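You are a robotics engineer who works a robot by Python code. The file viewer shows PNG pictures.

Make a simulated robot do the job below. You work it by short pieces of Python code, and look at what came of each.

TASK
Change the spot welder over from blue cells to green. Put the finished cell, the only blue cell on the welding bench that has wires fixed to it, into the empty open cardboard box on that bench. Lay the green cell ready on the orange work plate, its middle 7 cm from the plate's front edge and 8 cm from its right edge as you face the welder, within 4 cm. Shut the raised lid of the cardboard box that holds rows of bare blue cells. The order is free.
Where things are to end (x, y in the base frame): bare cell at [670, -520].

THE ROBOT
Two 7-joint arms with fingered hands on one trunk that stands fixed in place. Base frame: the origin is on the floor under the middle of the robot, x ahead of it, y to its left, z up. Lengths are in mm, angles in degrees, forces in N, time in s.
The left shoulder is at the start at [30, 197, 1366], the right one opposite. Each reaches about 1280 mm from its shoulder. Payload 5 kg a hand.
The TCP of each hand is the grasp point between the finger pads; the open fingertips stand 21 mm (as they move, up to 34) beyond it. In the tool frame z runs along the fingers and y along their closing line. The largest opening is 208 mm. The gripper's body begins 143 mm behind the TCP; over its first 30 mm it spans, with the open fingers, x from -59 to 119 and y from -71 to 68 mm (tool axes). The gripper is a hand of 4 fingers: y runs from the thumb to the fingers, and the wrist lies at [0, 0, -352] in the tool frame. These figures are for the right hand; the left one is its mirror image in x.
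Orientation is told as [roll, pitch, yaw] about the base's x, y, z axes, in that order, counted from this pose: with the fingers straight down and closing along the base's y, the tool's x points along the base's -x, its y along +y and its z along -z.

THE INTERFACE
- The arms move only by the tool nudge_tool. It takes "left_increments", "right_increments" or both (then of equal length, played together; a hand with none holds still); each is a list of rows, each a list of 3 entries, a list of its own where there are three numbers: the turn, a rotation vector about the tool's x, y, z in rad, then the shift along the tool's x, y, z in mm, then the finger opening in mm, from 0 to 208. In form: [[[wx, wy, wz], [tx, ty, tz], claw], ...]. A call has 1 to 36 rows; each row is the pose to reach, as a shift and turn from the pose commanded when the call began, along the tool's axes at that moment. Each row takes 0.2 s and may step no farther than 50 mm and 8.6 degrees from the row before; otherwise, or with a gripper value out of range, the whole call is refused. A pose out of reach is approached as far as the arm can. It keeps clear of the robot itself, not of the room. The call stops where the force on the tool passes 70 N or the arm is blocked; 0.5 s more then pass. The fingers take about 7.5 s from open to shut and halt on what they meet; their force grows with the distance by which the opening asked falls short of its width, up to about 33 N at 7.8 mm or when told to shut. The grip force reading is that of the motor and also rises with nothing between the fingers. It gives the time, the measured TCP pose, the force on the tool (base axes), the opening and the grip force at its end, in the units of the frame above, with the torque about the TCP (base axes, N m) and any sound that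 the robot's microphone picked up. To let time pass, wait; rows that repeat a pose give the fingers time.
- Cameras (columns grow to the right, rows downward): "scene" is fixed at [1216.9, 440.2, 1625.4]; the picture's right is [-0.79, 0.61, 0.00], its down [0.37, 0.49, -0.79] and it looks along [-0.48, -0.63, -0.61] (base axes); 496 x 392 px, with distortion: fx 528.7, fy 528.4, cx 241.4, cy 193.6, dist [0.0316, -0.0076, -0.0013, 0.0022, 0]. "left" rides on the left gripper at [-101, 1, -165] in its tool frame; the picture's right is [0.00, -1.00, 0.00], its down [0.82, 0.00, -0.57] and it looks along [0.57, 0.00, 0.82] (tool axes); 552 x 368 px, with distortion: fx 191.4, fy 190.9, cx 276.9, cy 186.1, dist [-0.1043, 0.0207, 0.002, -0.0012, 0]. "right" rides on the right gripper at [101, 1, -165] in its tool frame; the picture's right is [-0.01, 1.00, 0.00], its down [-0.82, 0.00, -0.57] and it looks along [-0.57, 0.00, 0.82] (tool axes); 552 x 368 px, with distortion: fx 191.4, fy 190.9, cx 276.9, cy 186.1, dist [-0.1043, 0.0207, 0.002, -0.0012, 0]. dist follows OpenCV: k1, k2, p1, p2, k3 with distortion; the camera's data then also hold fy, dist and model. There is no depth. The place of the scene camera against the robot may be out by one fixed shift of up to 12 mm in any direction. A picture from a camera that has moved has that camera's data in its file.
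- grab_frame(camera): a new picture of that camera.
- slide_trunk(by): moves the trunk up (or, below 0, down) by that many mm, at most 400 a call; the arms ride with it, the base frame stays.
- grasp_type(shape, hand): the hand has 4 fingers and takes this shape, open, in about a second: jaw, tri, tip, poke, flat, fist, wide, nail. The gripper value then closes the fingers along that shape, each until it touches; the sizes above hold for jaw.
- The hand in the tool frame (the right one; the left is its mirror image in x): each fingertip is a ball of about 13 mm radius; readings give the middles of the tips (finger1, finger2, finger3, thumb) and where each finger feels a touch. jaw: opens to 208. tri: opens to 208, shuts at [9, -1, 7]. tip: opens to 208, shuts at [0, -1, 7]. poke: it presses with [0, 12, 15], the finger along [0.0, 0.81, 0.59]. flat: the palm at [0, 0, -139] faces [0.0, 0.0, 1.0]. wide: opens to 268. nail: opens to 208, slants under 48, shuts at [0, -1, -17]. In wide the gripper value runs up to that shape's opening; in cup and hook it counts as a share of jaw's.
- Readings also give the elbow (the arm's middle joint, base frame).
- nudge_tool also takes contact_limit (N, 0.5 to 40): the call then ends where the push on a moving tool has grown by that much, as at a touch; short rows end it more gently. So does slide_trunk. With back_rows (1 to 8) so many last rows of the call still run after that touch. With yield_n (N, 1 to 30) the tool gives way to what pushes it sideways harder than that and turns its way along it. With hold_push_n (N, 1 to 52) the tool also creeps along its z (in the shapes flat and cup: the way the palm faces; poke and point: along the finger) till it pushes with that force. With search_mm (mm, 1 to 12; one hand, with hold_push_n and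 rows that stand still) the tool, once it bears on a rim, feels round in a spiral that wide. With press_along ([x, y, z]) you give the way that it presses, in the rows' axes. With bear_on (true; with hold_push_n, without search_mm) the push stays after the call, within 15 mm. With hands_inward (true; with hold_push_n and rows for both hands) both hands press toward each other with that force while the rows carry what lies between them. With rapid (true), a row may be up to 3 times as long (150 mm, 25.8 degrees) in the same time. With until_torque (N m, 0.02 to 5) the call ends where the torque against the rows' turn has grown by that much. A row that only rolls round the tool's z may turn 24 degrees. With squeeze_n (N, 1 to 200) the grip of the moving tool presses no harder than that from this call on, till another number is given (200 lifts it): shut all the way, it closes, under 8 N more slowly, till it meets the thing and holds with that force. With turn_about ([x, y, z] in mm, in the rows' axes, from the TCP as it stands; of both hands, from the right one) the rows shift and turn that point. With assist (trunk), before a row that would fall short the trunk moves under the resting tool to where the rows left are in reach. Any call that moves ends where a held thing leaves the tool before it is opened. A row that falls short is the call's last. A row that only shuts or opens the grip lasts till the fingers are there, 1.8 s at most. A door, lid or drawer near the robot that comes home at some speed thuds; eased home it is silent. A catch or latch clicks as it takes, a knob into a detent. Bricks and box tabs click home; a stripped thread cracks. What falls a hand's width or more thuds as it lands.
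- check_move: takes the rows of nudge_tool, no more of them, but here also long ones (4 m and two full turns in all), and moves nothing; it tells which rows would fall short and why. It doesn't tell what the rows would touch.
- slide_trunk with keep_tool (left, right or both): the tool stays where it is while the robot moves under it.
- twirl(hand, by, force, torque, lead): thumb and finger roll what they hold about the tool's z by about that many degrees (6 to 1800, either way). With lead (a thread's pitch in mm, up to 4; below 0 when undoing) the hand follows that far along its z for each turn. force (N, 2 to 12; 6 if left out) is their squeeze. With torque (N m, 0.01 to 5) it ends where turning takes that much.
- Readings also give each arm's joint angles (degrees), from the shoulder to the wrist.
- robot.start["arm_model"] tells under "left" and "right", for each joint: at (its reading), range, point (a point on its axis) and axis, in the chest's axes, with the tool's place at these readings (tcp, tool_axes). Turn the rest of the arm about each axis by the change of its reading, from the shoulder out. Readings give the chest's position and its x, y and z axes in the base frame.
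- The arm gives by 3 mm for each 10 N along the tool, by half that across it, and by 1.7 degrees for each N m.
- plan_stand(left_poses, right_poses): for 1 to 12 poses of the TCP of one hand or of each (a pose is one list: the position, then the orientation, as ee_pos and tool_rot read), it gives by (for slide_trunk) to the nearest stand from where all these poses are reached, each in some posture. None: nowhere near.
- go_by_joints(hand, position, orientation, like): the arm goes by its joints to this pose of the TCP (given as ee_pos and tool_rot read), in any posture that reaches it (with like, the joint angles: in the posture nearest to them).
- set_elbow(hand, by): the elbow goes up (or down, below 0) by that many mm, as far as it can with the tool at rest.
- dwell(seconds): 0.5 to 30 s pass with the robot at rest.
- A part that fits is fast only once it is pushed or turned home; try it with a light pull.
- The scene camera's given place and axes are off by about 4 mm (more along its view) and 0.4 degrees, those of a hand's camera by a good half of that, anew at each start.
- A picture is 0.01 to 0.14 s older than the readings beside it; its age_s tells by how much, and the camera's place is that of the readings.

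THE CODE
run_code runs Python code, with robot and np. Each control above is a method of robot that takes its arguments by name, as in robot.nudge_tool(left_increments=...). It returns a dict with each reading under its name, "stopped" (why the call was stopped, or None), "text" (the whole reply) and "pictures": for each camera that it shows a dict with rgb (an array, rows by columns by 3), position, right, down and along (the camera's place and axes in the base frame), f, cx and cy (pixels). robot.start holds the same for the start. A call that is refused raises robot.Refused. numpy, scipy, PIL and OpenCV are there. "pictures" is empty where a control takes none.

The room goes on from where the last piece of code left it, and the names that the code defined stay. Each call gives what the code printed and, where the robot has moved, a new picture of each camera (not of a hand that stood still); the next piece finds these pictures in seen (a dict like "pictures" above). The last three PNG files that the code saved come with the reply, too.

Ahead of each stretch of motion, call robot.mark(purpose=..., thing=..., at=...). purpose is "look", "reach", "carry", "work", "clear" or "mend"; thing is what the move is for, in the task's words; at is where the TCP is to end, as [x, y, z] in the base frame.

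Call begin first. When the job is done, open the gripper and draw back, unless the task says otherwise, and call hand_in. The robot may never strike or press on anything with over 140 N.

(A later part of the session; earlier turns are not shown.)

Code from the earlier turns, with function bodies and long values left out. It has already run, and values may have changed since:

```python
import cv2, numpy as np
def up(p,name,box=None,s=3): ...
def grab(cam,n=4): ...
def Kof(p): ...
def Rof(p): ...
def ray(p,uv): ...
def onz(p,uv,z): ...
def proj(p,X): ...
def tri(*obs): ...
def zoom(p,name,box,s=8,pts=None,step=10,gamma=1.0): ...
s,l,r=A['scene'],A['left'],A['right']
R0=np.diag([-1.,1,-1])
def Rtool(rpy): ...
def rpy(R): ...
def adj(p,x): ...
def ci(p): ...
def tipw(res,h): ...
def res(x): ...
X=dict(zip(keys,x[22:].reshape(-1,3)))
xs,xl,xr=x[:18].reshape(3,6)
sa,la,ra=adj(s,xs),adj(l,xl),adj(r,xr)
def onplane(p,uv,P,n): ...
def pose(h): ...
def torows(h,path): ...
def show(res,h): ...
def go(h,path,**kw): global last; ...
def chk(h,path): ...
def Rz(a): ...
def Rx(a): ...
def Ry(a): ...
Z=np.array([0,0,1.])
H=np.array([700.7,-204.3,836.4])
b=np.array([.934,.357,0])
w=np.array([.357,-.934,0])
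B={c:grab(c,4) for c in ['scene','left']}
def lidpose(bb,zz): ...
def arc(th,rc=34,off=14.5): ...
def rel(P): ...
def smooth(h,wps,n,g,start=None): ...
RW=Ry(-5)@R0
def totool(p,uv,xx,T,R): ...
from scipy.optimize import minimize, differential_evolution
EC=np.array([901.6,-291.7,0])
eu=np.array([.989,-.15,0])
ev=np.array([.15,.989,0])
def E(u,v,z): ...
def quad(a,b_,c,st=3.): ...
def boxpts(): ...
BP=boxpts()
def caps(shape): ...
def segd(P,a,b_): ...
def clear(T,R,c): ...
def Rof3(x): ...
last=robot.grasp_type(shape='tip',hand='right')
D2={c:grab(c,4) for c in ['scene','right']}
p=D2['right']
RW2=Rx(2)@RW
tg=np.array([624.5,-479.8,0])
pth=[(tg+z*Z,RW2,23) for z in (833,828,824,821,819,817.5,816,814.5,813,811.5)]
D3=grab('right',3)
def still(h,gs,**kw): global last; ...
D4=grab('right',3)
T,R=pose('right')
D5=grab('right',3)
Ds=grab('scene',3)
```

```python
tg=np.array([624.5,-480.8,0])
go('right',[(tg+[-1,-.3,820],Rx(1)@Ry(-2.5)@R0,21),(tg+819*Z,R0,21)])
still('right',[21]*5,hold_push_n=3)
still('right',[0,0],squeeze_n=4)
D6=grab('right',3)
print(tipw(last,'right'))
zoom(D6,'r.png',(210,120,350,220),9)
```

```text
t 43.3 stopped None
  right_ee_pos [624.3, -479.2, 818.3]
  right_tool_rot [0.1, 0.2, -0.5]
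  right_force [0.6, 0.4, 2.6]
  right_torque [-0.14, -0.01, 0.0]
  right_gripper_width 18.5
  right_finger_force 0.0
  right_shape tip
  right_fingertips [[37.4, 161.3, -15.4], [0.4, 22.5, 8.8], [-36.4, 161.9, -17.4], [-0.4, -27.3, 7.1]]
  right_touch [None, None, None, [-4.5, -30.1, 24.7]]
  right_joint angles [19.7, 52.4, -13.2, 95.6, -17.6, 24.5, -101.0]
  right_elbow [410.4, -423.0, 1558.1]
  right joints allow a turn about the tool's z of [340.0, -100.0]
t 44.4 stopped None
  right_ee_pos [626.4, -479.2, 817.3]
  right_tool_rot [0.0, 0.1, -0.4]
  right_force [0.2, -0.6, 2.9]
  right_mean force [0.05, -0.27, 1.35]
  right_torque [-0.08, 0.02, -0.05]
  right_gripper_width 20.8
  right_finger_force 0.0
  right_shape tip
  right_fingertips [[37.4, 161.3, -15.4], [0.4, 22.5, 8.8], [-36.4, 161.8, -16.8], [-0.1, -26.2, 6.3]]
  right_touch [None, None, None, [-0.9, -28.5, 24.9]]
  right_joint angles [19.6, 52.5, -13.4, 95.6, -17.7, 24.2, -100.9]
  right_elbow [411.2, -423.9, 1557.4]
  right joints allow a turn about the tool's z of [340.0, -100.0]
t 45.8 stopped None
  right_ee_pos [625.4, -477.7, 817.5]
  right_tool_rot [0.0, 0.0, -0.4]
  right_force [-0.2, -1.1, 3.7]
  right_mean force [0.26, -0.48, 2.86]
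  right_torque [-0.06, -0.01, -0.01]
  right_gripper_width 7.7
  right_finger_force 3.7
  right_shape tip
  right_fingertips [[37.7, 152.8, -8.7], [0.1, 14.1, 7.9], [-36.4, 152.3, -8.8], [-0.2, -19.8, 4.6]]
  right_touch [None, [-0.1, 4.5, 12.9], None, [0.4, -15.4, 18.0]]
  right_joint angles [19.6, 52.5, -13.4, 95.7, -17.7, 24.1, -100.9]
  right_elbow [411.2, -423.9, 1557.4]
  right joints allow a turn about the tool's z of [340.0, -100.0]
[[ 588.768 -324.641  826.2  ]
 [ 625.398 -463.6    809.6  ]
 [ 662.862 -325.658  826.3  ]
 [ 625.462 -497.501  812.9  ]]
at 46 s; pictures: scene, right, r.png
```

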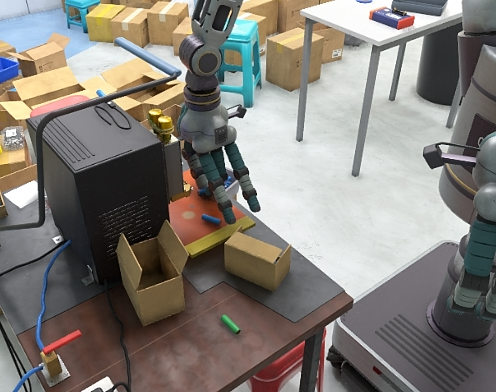

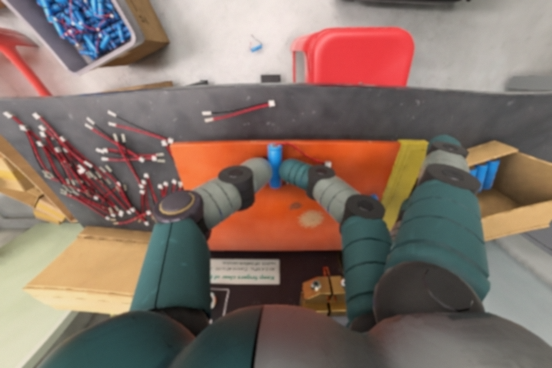

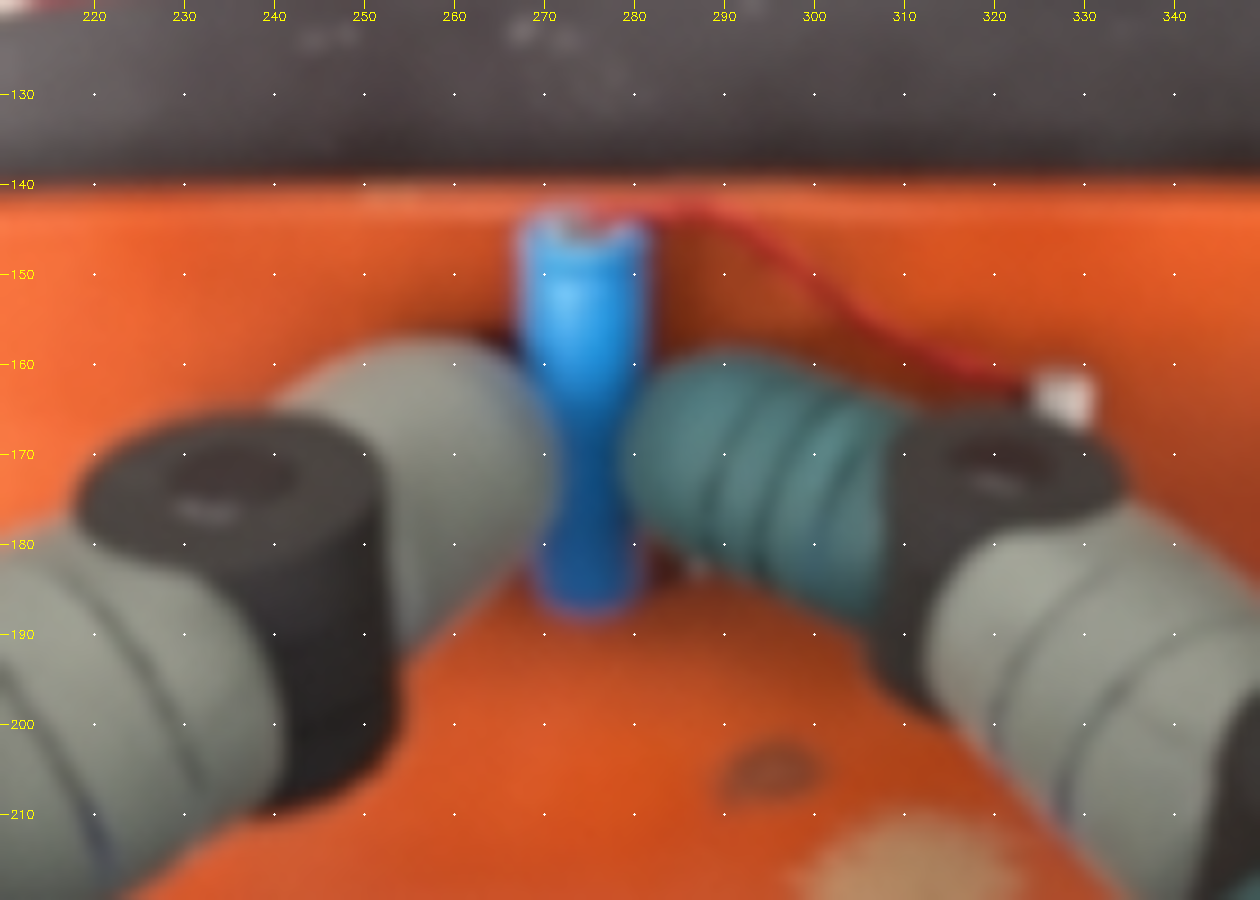

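```python
robot.mark(purpose="carry",thing="finished blue cell with wires",at=[895,-293,842])
T,R=pose('right')
go('right',[(T+z*Z,R,0) for z in (2,5,9,13,15)])
D7=grab('right',3); Ds=grab('scene',3)
zoom(D7,'r.png',(210,120,350,220),9)
zoom(adj(Ds,xs),'s.png',(180,160,240,220),16,pts=tipw(last,'right'))
```

```text
t 47.1 stopped stopped in row 5 (right hand): the held thing left the tool; the commanded pose is now the measured one
  right_ee_pos [624.7, -476.1, 830.9]
  right_tool_rot [0.2, 0.0, -0.4]
  right_force [0.4, 1.6, 0.1]
  right_torque [-0.02, 0.05, 0.01]
  right_gripper_width 0.0
  right_finger_force 0.1
  right_shape tip
  right_fingertips [[36.8, 158.4, -14.7], [0.2, 9.2, 8.5], [-37.4, 158.6, -14.9], [-0.4, -16.8, 4.2]]
  right_joint angles [19.4, 50.9, -13.1, 96.6, -17.8, 24.8, -101.0]
  right_elbow [400.8, -424.4, 1571.2]
  right joints allow a turn about the tool's z of [340.0, -100.0]
  stopped in row 5 (right hand) the held thing left the tool; the commanded pose is now the measured one
at 47 s; pictures: scene, right, r.png, s.png
```

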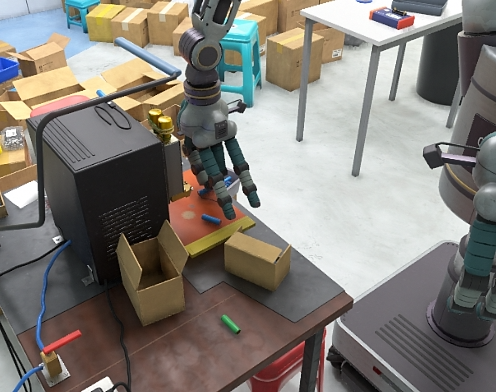

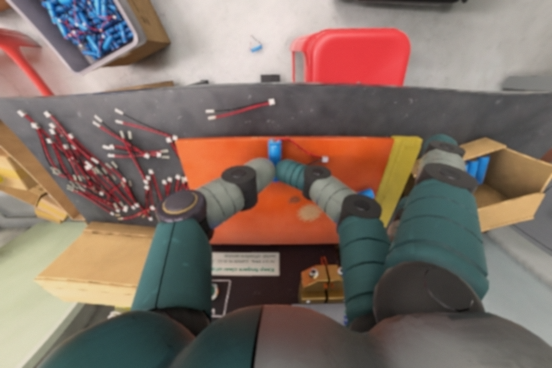

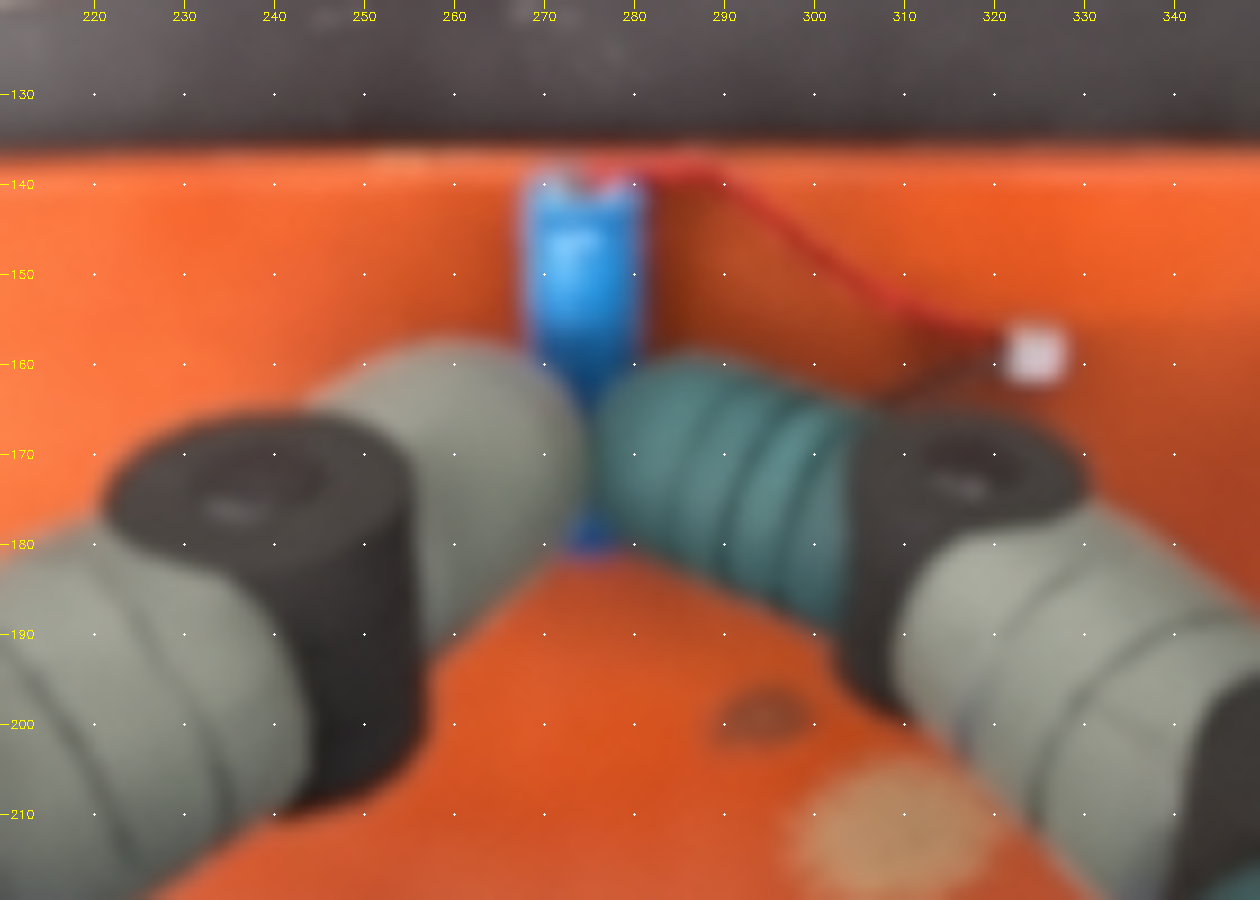

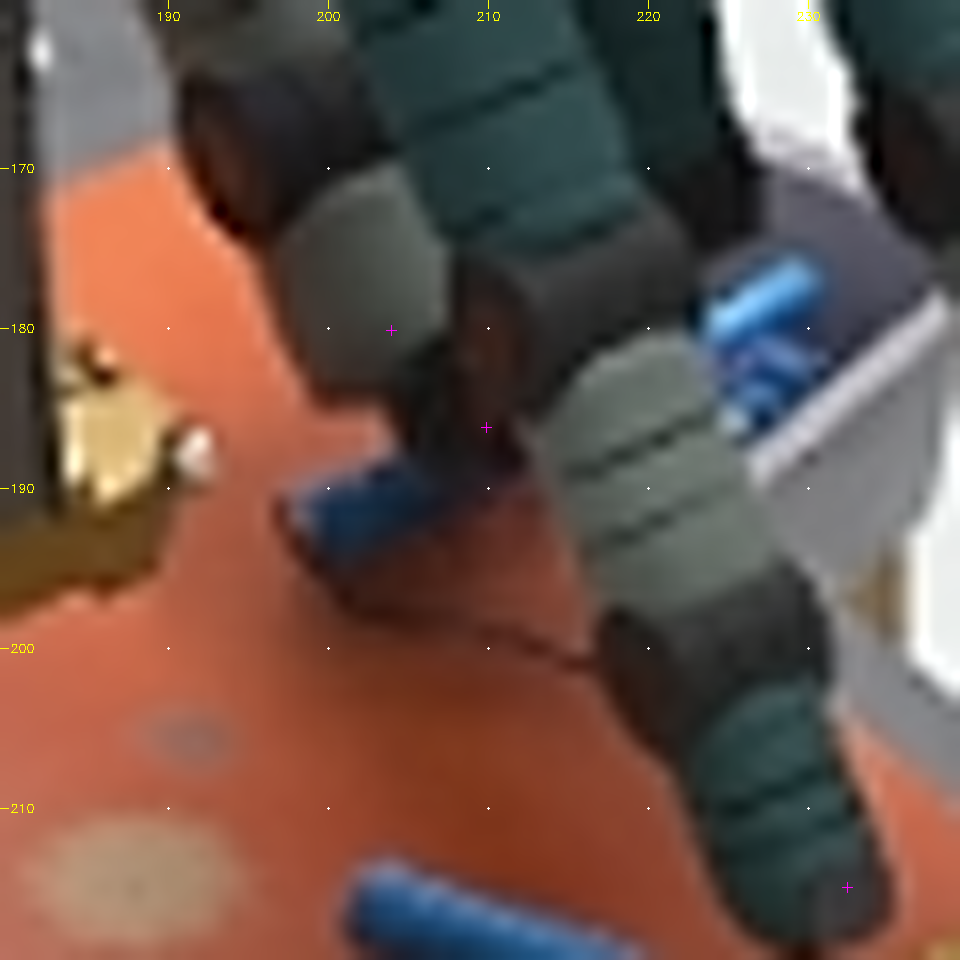

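```python
robot.mark(purpose="mend",thing="finished blue cell with wires",at=[625,-479,793])
T,R=pose('right')
go('right',[(T+z*Z,R,20) for z in (5,12,16)])
last=robot.grasp_type(shape='nail',hand='right')
T,R=pose('right')
pth=smooth('right',[(np.array([T[0],T[1],836.]),R)],28,25)+[(np.array([T[0],T[1],z]),R,25) for z in (834,831,827,822,818,815,814)]
go('right',pth)
D8=grab('right',3)
print(tipw(last,'right'))
zoom(D8,'r.png',(210,120,350,220),9,pts=tipw(last,'right'))
```

```text
t 48.1 stopped None
  right_ee_pos [623.1, -476.9, 848.5]
  right_tool_rot [0.1, 0.0, -0.4]
  right_force [0.1, -0.6, 0.9]
  right_torque [0.04, -0.01, 0.01]
  right_gripper_width 18.0
  right_finger_force 0.1
  right_shape tip
  right_fingertips [[37.6, 163.8, -20.0], [0.0, 22.0, 9.0], [-36.5, 164.0, -20.6], [-0.4, -24.1, 5.5]]
  right_joint angles [18.9, 49.3, -13.2, 97.4, -18.0, 25.8, -100.7]
  right_elbow [395.4, -420.8, 1582.3]
  right joints allow a turn about the tool's z of [340.0, -100.0]
t 59.4 stopped None
  right_ee_pos [624.7, -476.8, 813.6]
  right_tool_rot [0.2, 0.1, -0.4]
  right_force [-0.4, -0.1, -1.1]
  right_torque [-0.02, 0.0, 0.03]
  right_gripper_width 26.3
  right_finger_force 0.1
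  right_shape nail
  right_fingertips [[37.6, 163.8, -20.0], [0.0, 24.9, -15.5], [-36.5, 164.0, -20.6], [-1.2, -28.8, -17.8]]
  right_joint angles [20.0, 52.8, -13.0, 95.7, -18.3, 24.0, -100.4]
  right_elbow [410.8, -422.3, 1560.9]
  right joints allow a turn about the tool's z of [340.0, -100.0]
[[ 588.28  -312.813  834.237]
 [ 624.901 -451.955  829.187]
 [ 662.38  -313.132  834.709]
 [ 625.729 -505.67   831.297]]
at 59 s; pictures: scene, right, r.png
```

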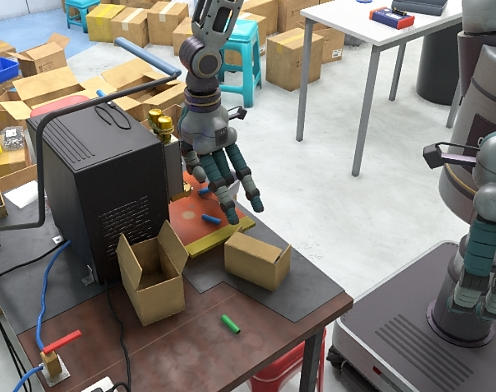

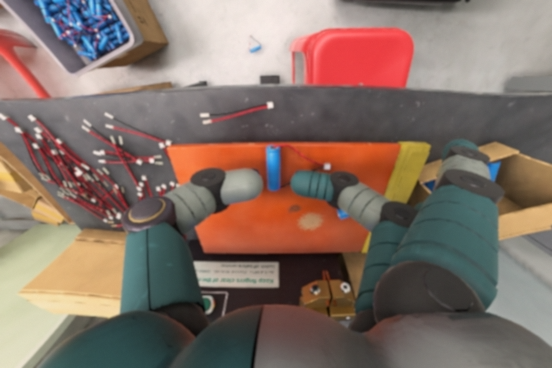

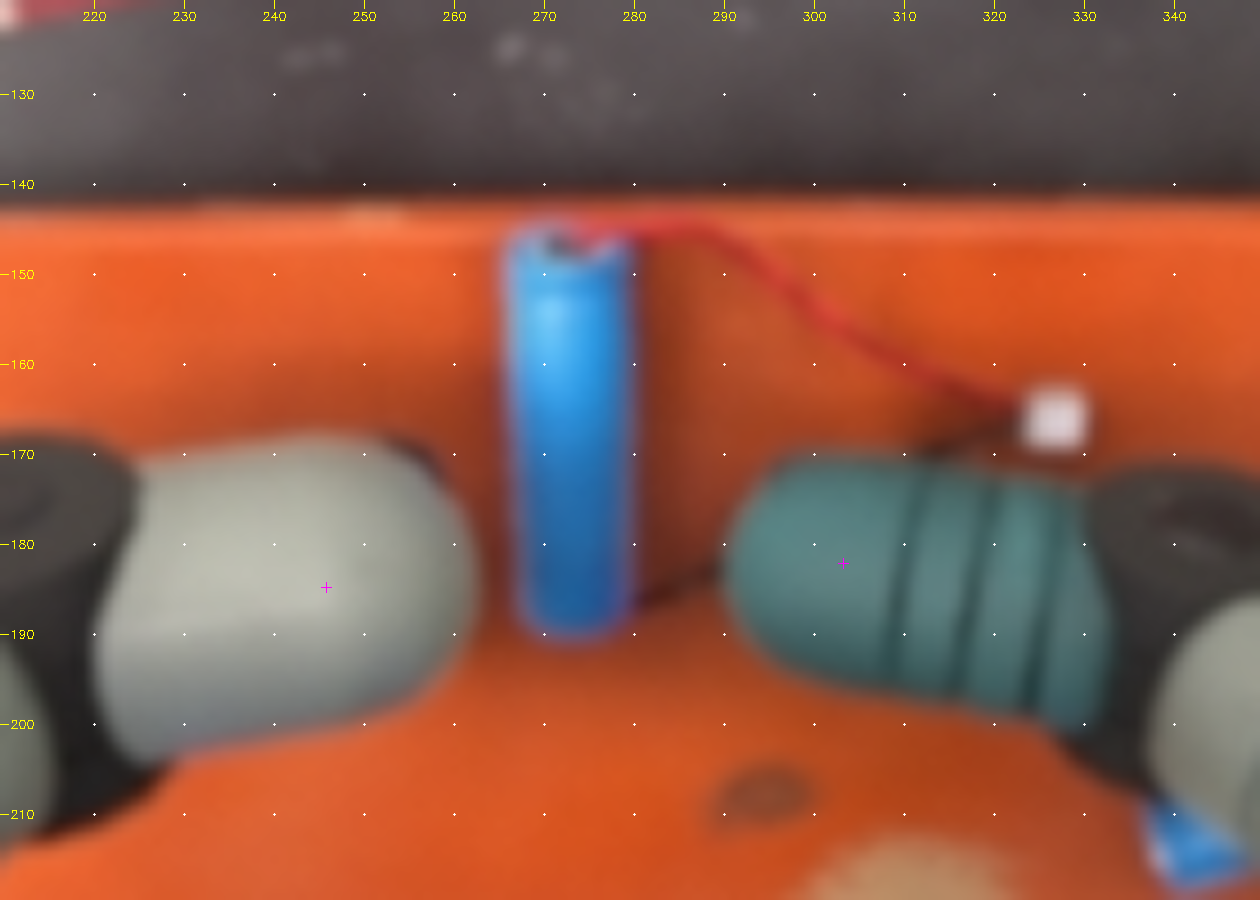

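```python
T,R=pose('right')
go('right',[(T+[0.3,-3.2,-z],R,25) for z in (3,7,11,14,17,19,20.5,22,23.5,25)],contact_limit=2.5)
still('right',[25]*3,hold_push_n=3.5)
still('right',[0,0],hold_push_n=3.5,squeeze_n=5)
D9=grab('right',3)
print(tipw(last,'right'))
zoom(D9,'r.png',(210,130,350,230),9)
```

```text
t 61.9 stopped stopped in row 10 (right hand): the force on the tool changed by as much as was asked; the commanded pose now lies on the row's line, as far along as the tool got
  right_ee_pos [625.1, -481.8, 790.9]
  right_tool_rot [0.1, 0.1, -0.4]
  right_force [-0.1, 0.2, 0.4]
  right_torque [-0.01, 0.01, -0.01]
  right_gripper_width 26.0
  right_finger_force 0.2
  right_shape nail
  right_fingertips [[37.6, 163.8, -20.0], [0.0, 24.9, -15.5], [-36.5, 164.0, -20.6], [-0.3, -27.3, -19.5]]
  right_touch [None, None, None, [-0.2, -28.5, -3.2]]
  right_joint angles [21.1, 55.1, -12.7, 93.9, -18.5, 23.1, -100.6]
  right_elbow [416.2, -427.5, 1536.9]
  right joints allow a turn about the tool's z of [340.0, -100.0]
  stopped in row 10 (right hand) the force on the tool changed by as much as was asked; the commanded pose now lies on the row's line, as far along as the tool got
t 63.0 stopped None
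  right_ee_pos [624.7, -481.5, 790.7]
  right_tool_rot [-0.1, 0.0, -0.5]
  right_force [-0.9, -0.5, 5.9]
  right_mean force [-0.17, -0.56, 3.49]
  right_torque [-0.07, -0.02, -0.05]
  right_gripper_width 25.2
  right_finger_force 0.1
  right_shape nail
  right_fingertips [[37.6, 163.8, -20.0], [0.0, 24.9, -15.5], [-36.5, 164.0, -20.6], [0.2, -25.9, -19.0]]
  right_touch [None, [0.3, 22.3, -3.4], None, [0.4, -26.1, -2.7]]
  right_joint angles [20.9, 55.2, -12.8, 94.0, -18.6, 23.0, -100.4]
  right_elbow [414.8, -425.4, 1535.6]
  right joints allow a turn about the tool's z of [340.0, -100.0]
t 64.7 stopped None
  right_ee_pos [625.4, -479.0, 791.6]
  right_tool_rot [1.1, -0.1, -0.2]
  right_force [-1.1, 2.3, 6.0]
  right_mean force [0.04, 1.13, 3.88]
  right_torque [0.75, -0.08, 0.16]
  right_gripper_width 9.7
  right_finger_force 5.6
  right_shape nail
  right_fingertips [[37.7, 144.7, -5.1], [0.1, 15.7, -15.7], [-37.0, 154.5, -11.5], [0.0, -21.2, -19.2]]
  right_touch [[25.8, 144.9, -0.7], [0.4, 4.6, -14.3], [-37.4, 155.4, -1.6], [-0.1, -9.0, -11.0]]
  right_joint angles [22.4, 54.8, -11.3, 93.8, -18.3, 23.5, -101.8]
  right_elbow [411.3, -437.8, 1535.0]
  right joints allow a turn about the tool's z of [340.0, -100.0]
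[[ 588.191 -334.294  799.411]
 [ 625.326 -463.604  807.598]
 [ 662.913 -324.879  806.128]
 [ 625.292 -500.564  810.389]]
at 65 s; pictures: scene, right, r.png
```

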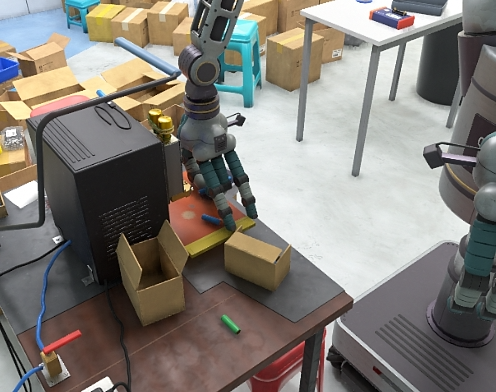

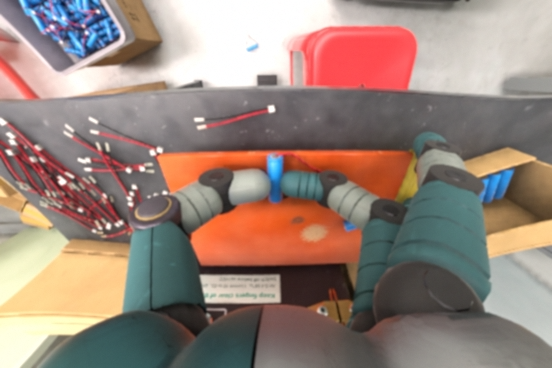

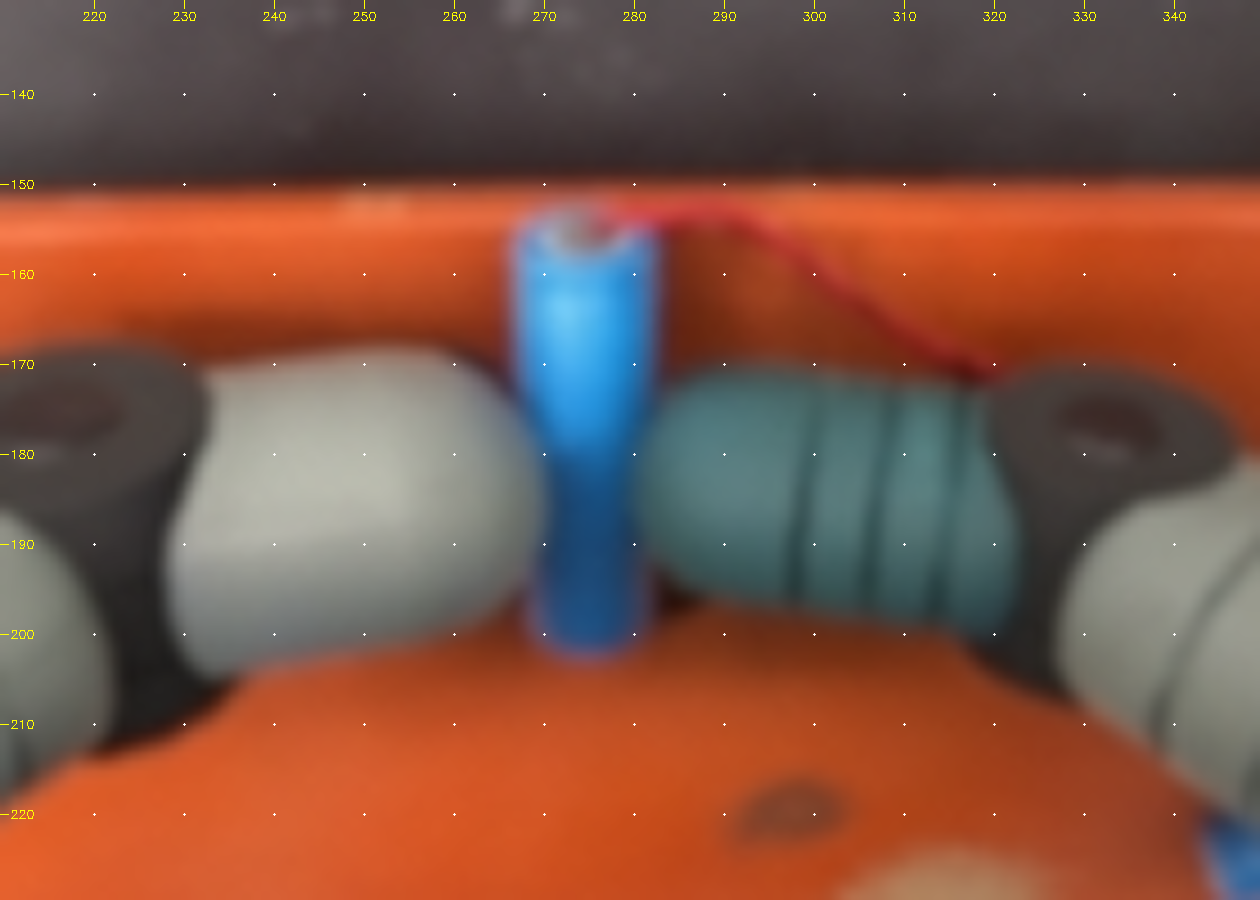

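```python
robot.mark(purpose="carry",thing="finished blue cell with wires",at=[893,-305,846])
T,R=pose('right')
go('right',[(T+z*Z,R,0) for z in (3,8,14,18)])
D10=grab('right',3); Ds=grab('scene',3)
zoom(D10,'r.png',(210,130,350,230),9)
zoom(adj(Ds,xs),'s.png',(180,160,240,220),16,pts=tipw(last,'right'))
```

```text
t 66.2 stopped None
  right_ee_pos [624.7, -480.3, 807.1]
  right_tool_rot [0.1, 0.1, -0.4]
  right_force [0.1, 0.2, 0.9]
  right_torque [0.02, -0.02, 0.01]
  right_gripper_width 7.0
  right_finger_force 4.8
  right_shape nail
  right_fingertips [[36.7, 131.8, 3.2], [0.1, 15.7, -15.7], [-36.9, 143.3, -2.8], [-0.4, -20.0, -19.0]]
  right_touch [None, [-0.2, 3.8, -12.3], None, [-0.6, -7.7, -13.5]]
  right_joint angles [20.7, 53.3, -12.5, 95.1, -18.7, 23.8, -100.5]
  right_elbow [407.2, -423.6, 1551.6]
  right joints allow a turn about the tool's z of [340.0, -100.0]
at 66 s; pictures: scene, right, r.png, s.png
```

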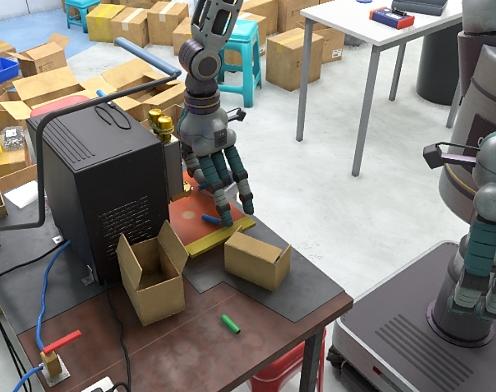

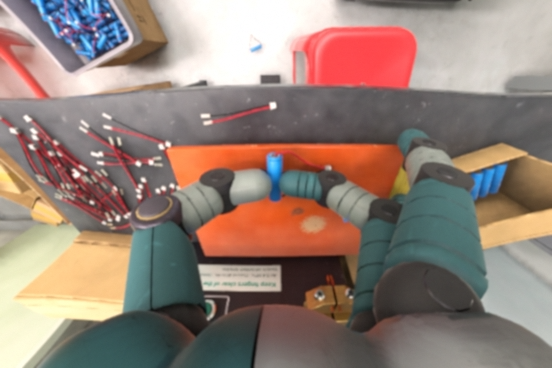

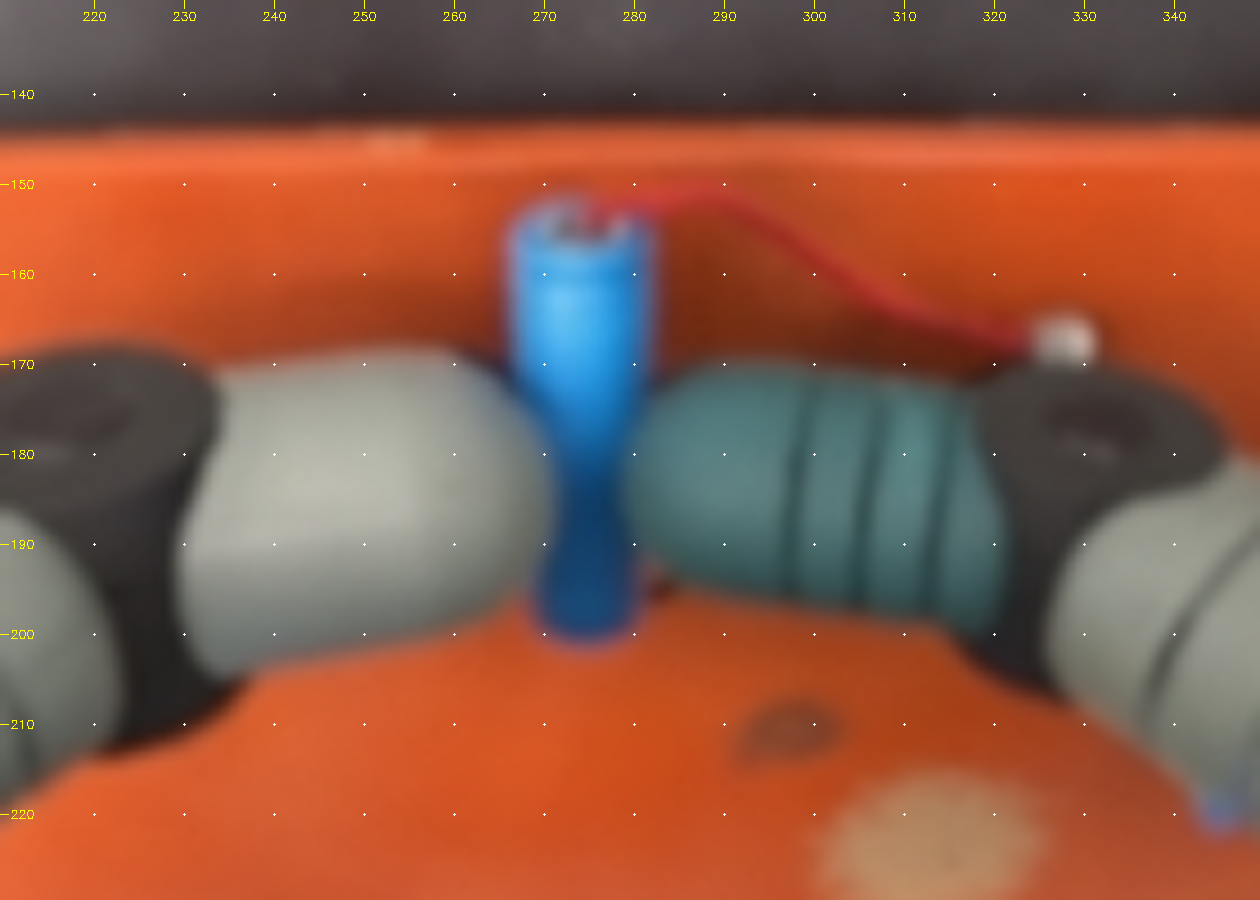

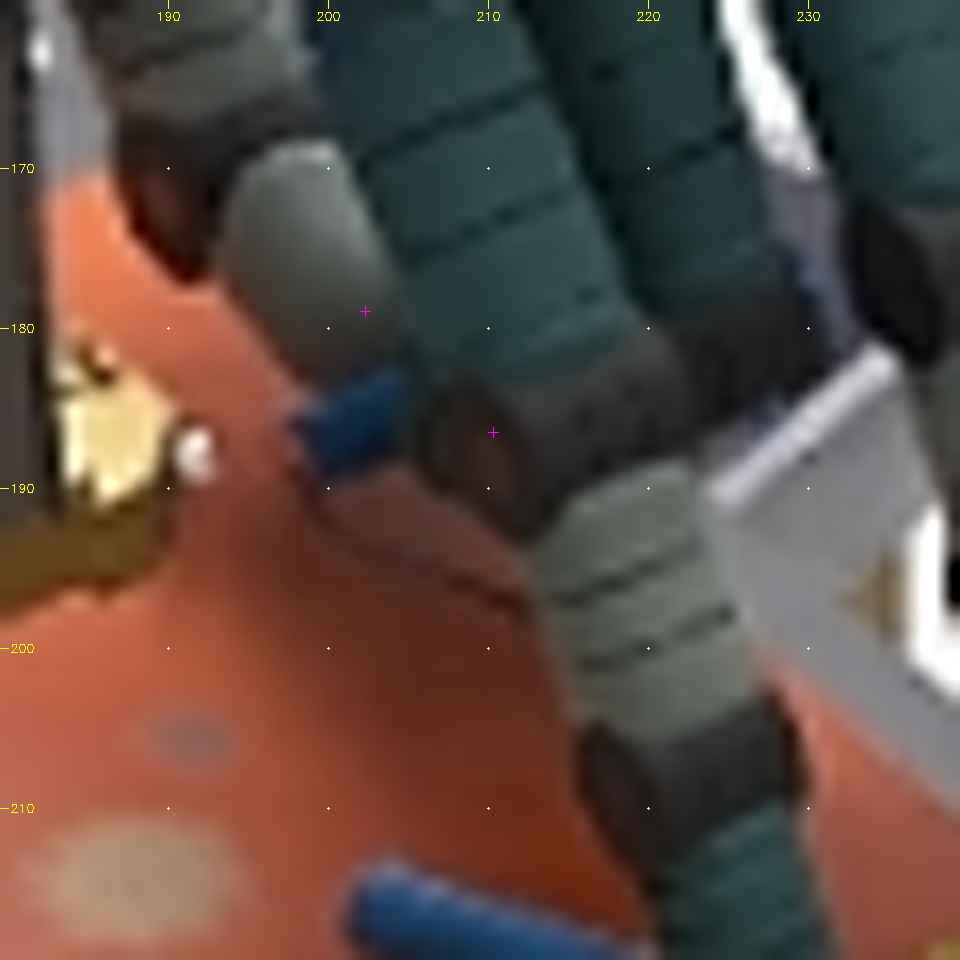

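```python
last=robot.dwell(seconds=2); show(last,'right')
D11=grab('right',3)
zoom(D11,'r.png',(210,130,350,230),9)
```

```text
t 68.2 stopped None
  right_ee_pos [624.6, -480.4, 807.2]
  right_tool_rot [0.2, 0.1, -0.4]
  right_force [-0.5, 1.0, 0.0]
  right_mean force [-0.19, 0.29, 0.42]
  right_torque [0.1, 0.0, 0.04]
  right_gripper_width 6.7
  right_finger_force 5.1
  right_shape nail
  right_fingertips [[36.7, 131.8, 3.2], [0.1, 15.7, -15.7], [-38.2, 131.8, 2.4], [-0.4, -20.0, -19.0]]
  right_touch [None, [-0.3, 4.3, -12.1], [-37.5, 130.9, 13.5], [0.1, -7.4, -13.0]]
  right_joint angles [20.9, 53.3, -12.4, 95.0, -18.7, 23.9, -100.6]
  right_elbow [408.8, -428.2, 1551.8]
at 68 s; pictures: scene, r.png
```

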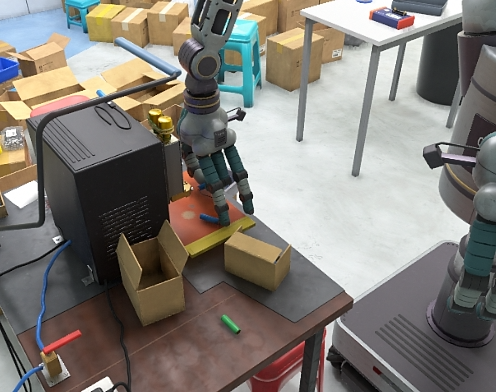

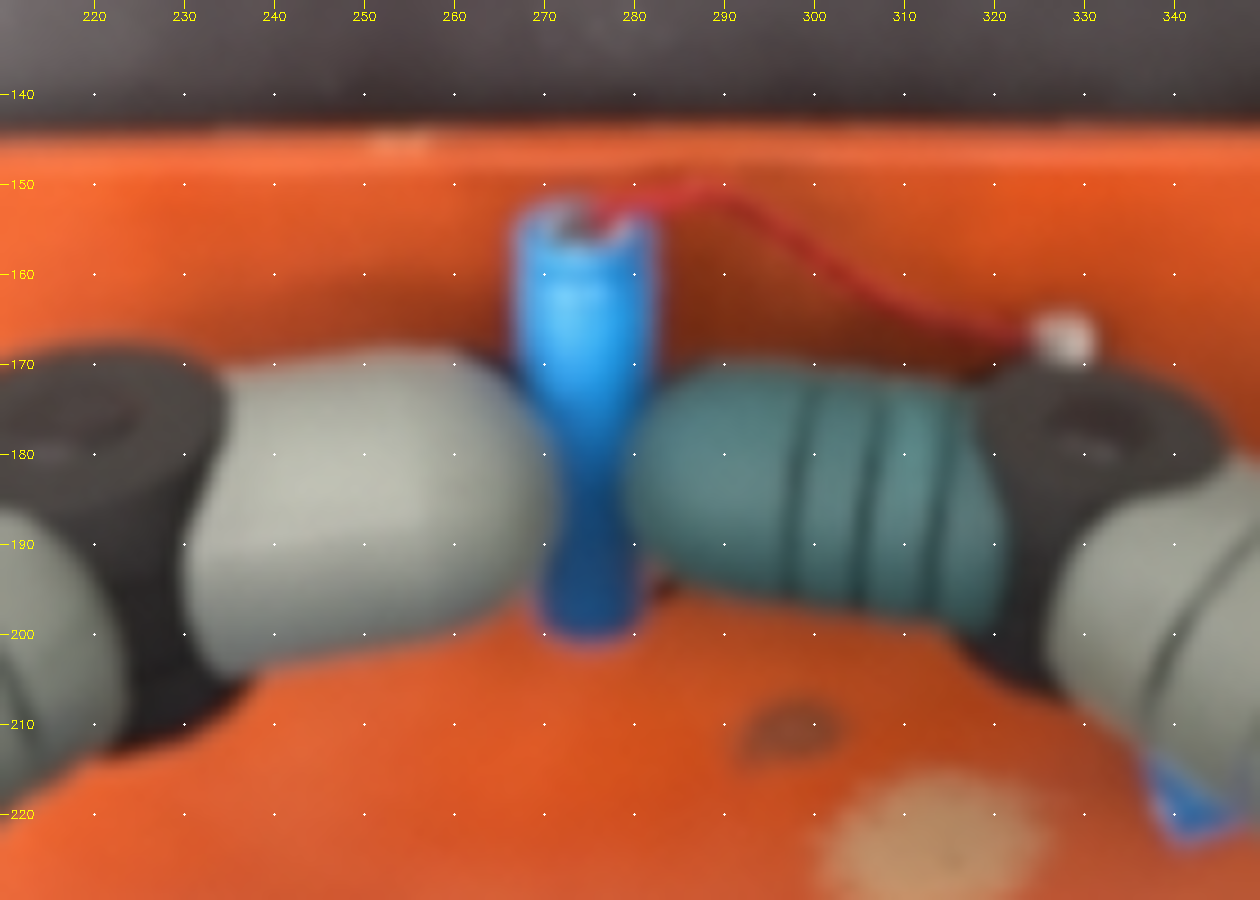

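```python
Ds=grab('scene',4)
a=np.concatenate([s['rgb'][200:235,190:235],Ds['rgb'][200:235,190:235]],1); up(a,'cmp.png',None,14)
print('welder side',onz(sa,(99.5,284),751),onz(sa,(74,173),1064),onz(sa,(161,142),1064),onz(sa,(25.5,118.5),1064))
print('flapF L',tri((sa,(188.3,254.5)),(la,(372.3,69.5)),(B['left'],(115,111))))
def caps2():
    f=[(0,19,-15.5),(0,52,-30),(0,77,-75),(0,48,-148)]; t=[(0,-23,-19),(0,-51,-30),(0,-80,-73),(0,-48,-148)]
    c=[]
    for ch,rr in [(f,(14,15,17.5)),(t,(15.5,16.5,20))]+[([(xx,132,3),(xx,116,-29),(xx,88,-73),(xx,48,-148)],(14,15.5,17.5)) for xx in (37,-37)]:
        c+=[(np.array(ch[i],float),np.array(ch[i+1],float),rr[i]) for i in range(3)]
    return c
cc=np.array([0,-2,-8.]); ax=np.array([1.,0,0])
c=caps2()+[(cc-21*ax,cc+21*ax,8.5),(np.array([0,48,6.]),np.array([0,55,8.]),5)]
def TT(x): return E(x[3],x[4],x[5])
def f(x): return (TT(x)+Rof3(x)@cc)[2]-25*abs((Rof3(x)@ax)[2])*.5+.002*(x[:3]**2).sum()
def con(x):
    T,R=TT(x),Rof3(x); pl=T+R@[0,60,8]-EC; e1=T+R@(cc+26*ax)-EC; e2=T+R@(cc-26*ax)-EC
    return np.r_[clear(T,R,c)-3,(T+R@[0,0,-352])[1]+320,(T+R@[0,-75,-160])[1]+372,(T+R@[0,-100,-73])[1]+375,56-pl@ev,38-abs(pl@eu),38-abs(e1@eu),38-abs(e2@eu)]
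sols=[]
for x0 in [(-15,-15,-20),(-20,-10,0),(-15,-15,20),(-25,-20,-25),(-8,-10,-20)]:
    o=minimize(f,list(x0)+[-5,-15,865],constraints={'type':'ineq','fun':con},method='SLSQP',bounds=[(-35,30),(-25,10),(-40,40),(-30,30),(-40,30),(815,900)],options={'eps':.05,'maxiter':150})
    T,R=TT(o.x),Rof3(o.x); sols.append(o.x)
    print(o.x.round(1),T.round(),'cell z',(T+R@cc)[2].round(),'low end',((T+R@cc)[2]-25*abs((R@ax)[2])).round(),'plug',(T+R@[0,58,8])[2].round(),con(o.x).min().round(1))
```

```text
welder side [ 976.485 -396.853  751.   ] [ 978.143 -385.832 1064.   ] [ 794.248 -381.43  1064.   ] [ 978.584 -637.546 1064.   ]
flapF L (array([ 842.637, -223.802,  898.874]), [0.4, 0.6, 0.8])
[ 30.  10. -40. -30.  30. 815.] [ 876. -258.  815.] cell z 821.0 low end 810.0 plug 824.0 -119.5
[ 30.   10.  -40.  -30.   15.8 815. ] [ 874. -272.  815.] cell z 821.0 low end 810.0 plug 824.0 -133.6
[-35.  10. -40. -30. -40. 815.] [ 866. -327.  815.] cell z 823.0 low end 817.0 plug 777.0 -18.6
[-18.4 -15.7 -20.9  -2.1 -20.1 839.7] [ 897. -311.  840.] cell z 847.0 low end 838.0 plug 822.0 -0.0
[-17.9 -14.9 -20.9  -2.8 -19.7 839.6] [ 896. -311.  840.] cell z 847.0 low end 839.0 plug 821.0 -0.0
at 68 s; pictures: cmp.png
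```

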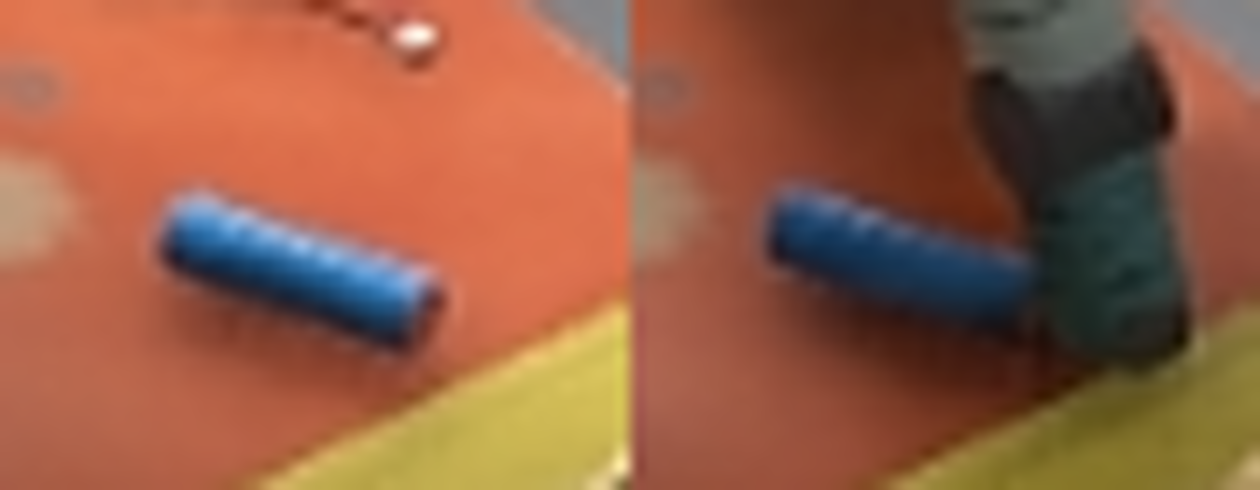

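```python
def cuboid(lo,hi,st=8):
    g=[np.linspace(a,b_,int((b_-a)/st)+2) for a,b_ in zip(lo,hi)]
    P=np.stack(np.meshgrid(*g,indexing='ij'),-1).reshape(-1,3)
    return P[(np.isclose(P,lo)|np.isclose(P,hi)).any(1)]
OB={'welder':(cuboid([788,-636,751],[980,-382,1065]),0),'head':(np.r_[cuboid([744,-468,905],[790,-394,1098],5),cuboid([715,-465,850],[790,-397,908],5)],0),
 'lamp':(np.linspace([738,-650,1177],[720,-420,1179],60),14),'lamparm':(np.r_[np.linspace([725,-420,1179],[1005,-398,1180],60),np.linspace([1005,-398,1180],[1057,-400,980],40)],7),
 'cellbox':(np.array([H+q[0]*b+q[1]*w+q[2]*Z for q in cuboid([-71,-63,-85],[10,63,4],5)]),0),'ebox':(BP,0),
 'bare':(np.linspace([678,-360,801],[694,-399,801],10),7.5)}
body=[(np.array([-35,45,-165.]),np.array([35,45,-165.]),30),(np.array([-25,-42,-170.]),np.array([25,-42,-170.]),33),(np.array([-25,0,-185.]),np.array([25,0,-185.]),42),
      (np.array([60,0,-175.]),np.array([101,0,-170.]),22),(np.array([0,0,-220.]),np.array([0,0,-300.]),42),(np.array([0,0,-351.]),np.array([0,0,-353.]),60)]
def clr(T,R,c):
    out={}
    for k,(P,r0) in OB.items():
        Q=(P-T)@R; out[k]=int(round(min(segd(Q,a,b_)-r_ for a,b_,r_ in c+body)-r0))
    return out
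RB=Rof3([-18,-15,-21]); TB=E(-2.6,-19.9,839.7)
for d in range(0,141,20): print(d,(TB-RB[:,2]*d).round(),clr(TB-RB[:,2]*d,RB,c))
hovB=TB-RB[:,2]*115
T,R=pose('right')
pth=smooth('right',[(T+[-3,0,45],R),(np.array([635,-380,935.]),Rz(-4)@Ry(-4)@Rx(-3)@R0),(np.array([735,-258,985.]),Rz(-16)@Ry(-8)@Rx(-12)@R0),(np.array([835,-255,985.]),RB),(hovB,RB)],22,0)
chk('right',pth)
for p_,R_,_ in pth: print(p_.round(),clr(p_,R_,c))
```

```text
0 [ 896. -311.  840.] {'welder': 11, 'head': 44, 'lamp': 179, 'lamparm': 154, 'cellbox': 114, 'ebox': 3, 'bare': 166}
20 [ 892. -304.  858.] {'welder': 18, 'head': 46, 'lamp': 183, 'lamparm': 150, 'cellbox': 130, 'ebox': 5, 'bare': 176}
40 [ 888. -297.  876.] {'welder': 25, 'head': 49, 'lamp': 182, 'lamparm': 140, 'cellbox': 135, 'ebox': 9, 'bare': 184}
60 [ 884. -290.  895.] {'welder': 31, 'head': 53, 'lamp': 174, 'lamparm': 133, 'cellbox': 136, 'ebox': 14, 'bare': 194}
80 [ 880. -284.  913.] {'welder': 38, 'head': 57, 'lamp': 168, 'lamparm': 127, 'cellbox': 140, 'ebox': 19, 'bare': 204}
100 [ 876. -277.  932.] {'welder': 45, 'head': 62, 'lamp': 163, 'lamparm': 124, 'cellbox': 146, 'ebox': 24, 'bare': 216}
120 [ 872. -270.  950.] {'welder': 52, 'head': 67, 'lamp': 160, 'lamparm': 123, 'cellbox': 154, 'ebox': 38, 'bare': 229}
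140 [ 868. -263.  968.] {'welder': 59, 'head': 73, 'lamp': 160, 'lamparm': 125, 'cellbox': 165, 'ebox': 55, 'bare': 242}
every row is in reach
right fingertips at the last pose, as now bent (base frame): [[916.0, -149.0, 906.0], [878.0, -254.0, 958.0], [976.0, -182.0, 932.0], [858.0, -281.0, 967.0]]
rows 22 max step 28.4 5.2
[ 624. -480.  811.] {'welder': 97, 'head': 36, 'lamp': 27, 'lamparm': 52, 'cellbox': 46, 'ebox': 155, 'bare': -1}
[ 623. -480.  823.] {'welder': 98, 'head': 37, 'lamp': 27, 'lamparm': 52, 'cellbox': 46, 'ebox': 156, 'bare': 7}
[ 622. -480.  844.] {'welder': 99, 'head': 39, 'lamp': 29, 'lamparm': 54, 'cellbox': 46, 'ebox': 154, 'bare': 24}
[ 622. -474.  871.] {'welder': 99, 'head': 46, 'lamp': 38, 'lamparm': 58, 'cellbox': 47, 'ebox': 151, 'bare': 50}
[ 624. -455.  891.] {'welder': 101, 'head': 56, 'lamp': 47, 'lamparm': 61, 'cellbox': 45, 'ebox': 149, 'bare': 73}
[ 627. -432.  907.] {'welder': 101, 'head': 57, 'lamp': 47, 'lamparm': 59, 'cellbox': 50, 'ebox': 148, 'bare': 96}
[ 630. -407.  921.] {'welder': 103, 'head': 57, 'lamp': 49, 'lamparm': 60, 'cellbox': 61, 'ebox': 147, 'bare': 106}
[ 635. -382.  934.] {'welder': 109, 'head': 59, 'lamp': 48, 'lamparm': 59, 'cellbox': 72, 'ebox': 145, 'bare': 120}
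[ 642. -358.  946.] {'welder': 112, 'head': 63, 'lamp': 49, 'lamparm': 60, 'cellbox': 77, 'ebox': 140, 'bare': 135}
[ 654. -334.  957.] {'welder': 112, 'head': 63, 'lamp': 50, 'lamparm': 60, 'cellbox': 83, 'ebox': 131, 'bare': 151}
[ 668. -311.  966.] {'welder': 112, 'head': 70, 'lamp': 59, 'lamparm': 68, 'cellbox': 89, 'ebox': 120, 'bare': 164}
[ 685. -290.  974.] {'welder': 107, 'head': 69, 'lamp': 74, 'lamparm': 82, 'cellbox': 93, 'ebox': 111, 'bare': 178}
[ 705. -271.  981.] {'welder': 98, 'head': 68, 'lamp': 92, 'lamparm': 100, 'cellbox': 97, 'ebox': 102, 'bare': 192}
[ 730. -259.  985.] {'welder': 89, 'head': 68, 'lamp': 109, 'lamparm': 115, 'cellbox': 106, 'ebox': 91, 'bare': 203}
[ 756. -257.  985.] {'welder': 79, 'head': 67, 'lamp': 118, 'lamparm': 120, 'cellbox': 121, 'ebox': 80, 'bare': 210}
[ 778. -256.  985.] {'welder': 74, 'head': 69, 'lamp': 124, 'lamparm': 124, 'cellbox': 140, 'ebox': 74, 'bare': 216}
[ 802. -255.  985.] {'welder': 71, 'head': 74, 'lamp': 131, 'lamparm': 129, 'cellbox': 146, 'ebox': 64, 'bare': 225}
[ 830. -255.  985.] {'welder': 68, 'head': 79, 'lamp': 141, 'lamparm': 133, 'cellbox': 157, 'ebox': 65, 'bare': 237}
[ 854. -260.  974.] {'welder': 62, 'head': 74, 'lamp': 153, 'lamparm': 128, 'cellbox': 160, 'ebox': 65, 'bare': 239}
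[ 865. -266.  958.] {'welder': 56, 'head': 69, 'lamp': 158, 'lamparm': 125, 'cellbox': 155, 'ebox': 49, 'bare': 232}
[ 871. -270.  949.] {'welder': 52, 'head': 67, 'lamp': 160, 'lamparm': 124, 'cellbox': 153, 'ebox': 37, 'bare': 227}
[ 873. -272.  945.] {'welder': 50, 'head': 66, 'lamp': 161, 'lamparm': 123, 'cellbox': 152, 'ebox': 34, 'bare': 225}
at 68 s; pictures: scene
```

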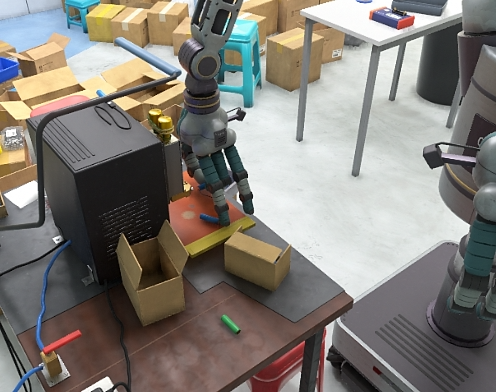

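```python
hov2=TB-RB[:,2]*70
pth=smooth('right',[(T+[-3,0,45],R),(np.array([635,-380,935.]),Rz(-4)@Ry(-4)@Rx(-3)@R0),(np.array([735,-258,985.]),Rz(-16)@Ry(-8)@Rx(-12)@R0),(np.array([835,-255,985.]),RB),(hovB,RB),(hov2,RB)],26,0)
robot.mark(purpose="carry",thing="finished blue cell with wires",at=TB.round().tolist())
go('right',pth)
G={k:grab(k,3) for k in ['scene','right']}
ebp=[E(u,v,858) for u in (-46,46) for v in (-64.5,64.5)]+[X[k] for k in X if k.startswith('eb flap')]
zoom(G['right'],'r.png',(120,80,440,300),5,pts=ebp,step=20)
zoom(adj(G['scene'],xs),'s.png',(90,170,230,330),8,pts=tipw(last,'right'))
```

```text
t 74.5 stopped None
  right_ee_pos [882.5, -286.6, 903.8]
  right_tool_rot [-11.3, -20.6, -30.1]
  right_force [0.2, 0.4, -1.0]
  right_torque [-0.03, -0.01, -0.02]
  right_gripper_width 6.3
  right_finger_force 5.4
  right_shape nail
  right_fingertips [[36.7, 131.8, 3.2], [-0.7, 14.0, -15.6], [-37.2, 131.7, 3.6], [-0.5, -20.8, -17.8]]
  right_touch [None, [-0.6, 3.9, -10.5], None, [0.2, -7.5, -11.6]]
  right_joint angles [-19.4, 71.4, -37.4, 73.5, -11.5, 32.0, -42.4]
  right_elbow [476.4, -113.4, 1524.9]
  right joints allow a turn about the tool's z of [260.0, -160.0]
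at 74 s; pictures: scene, right, r.png, s.png
```

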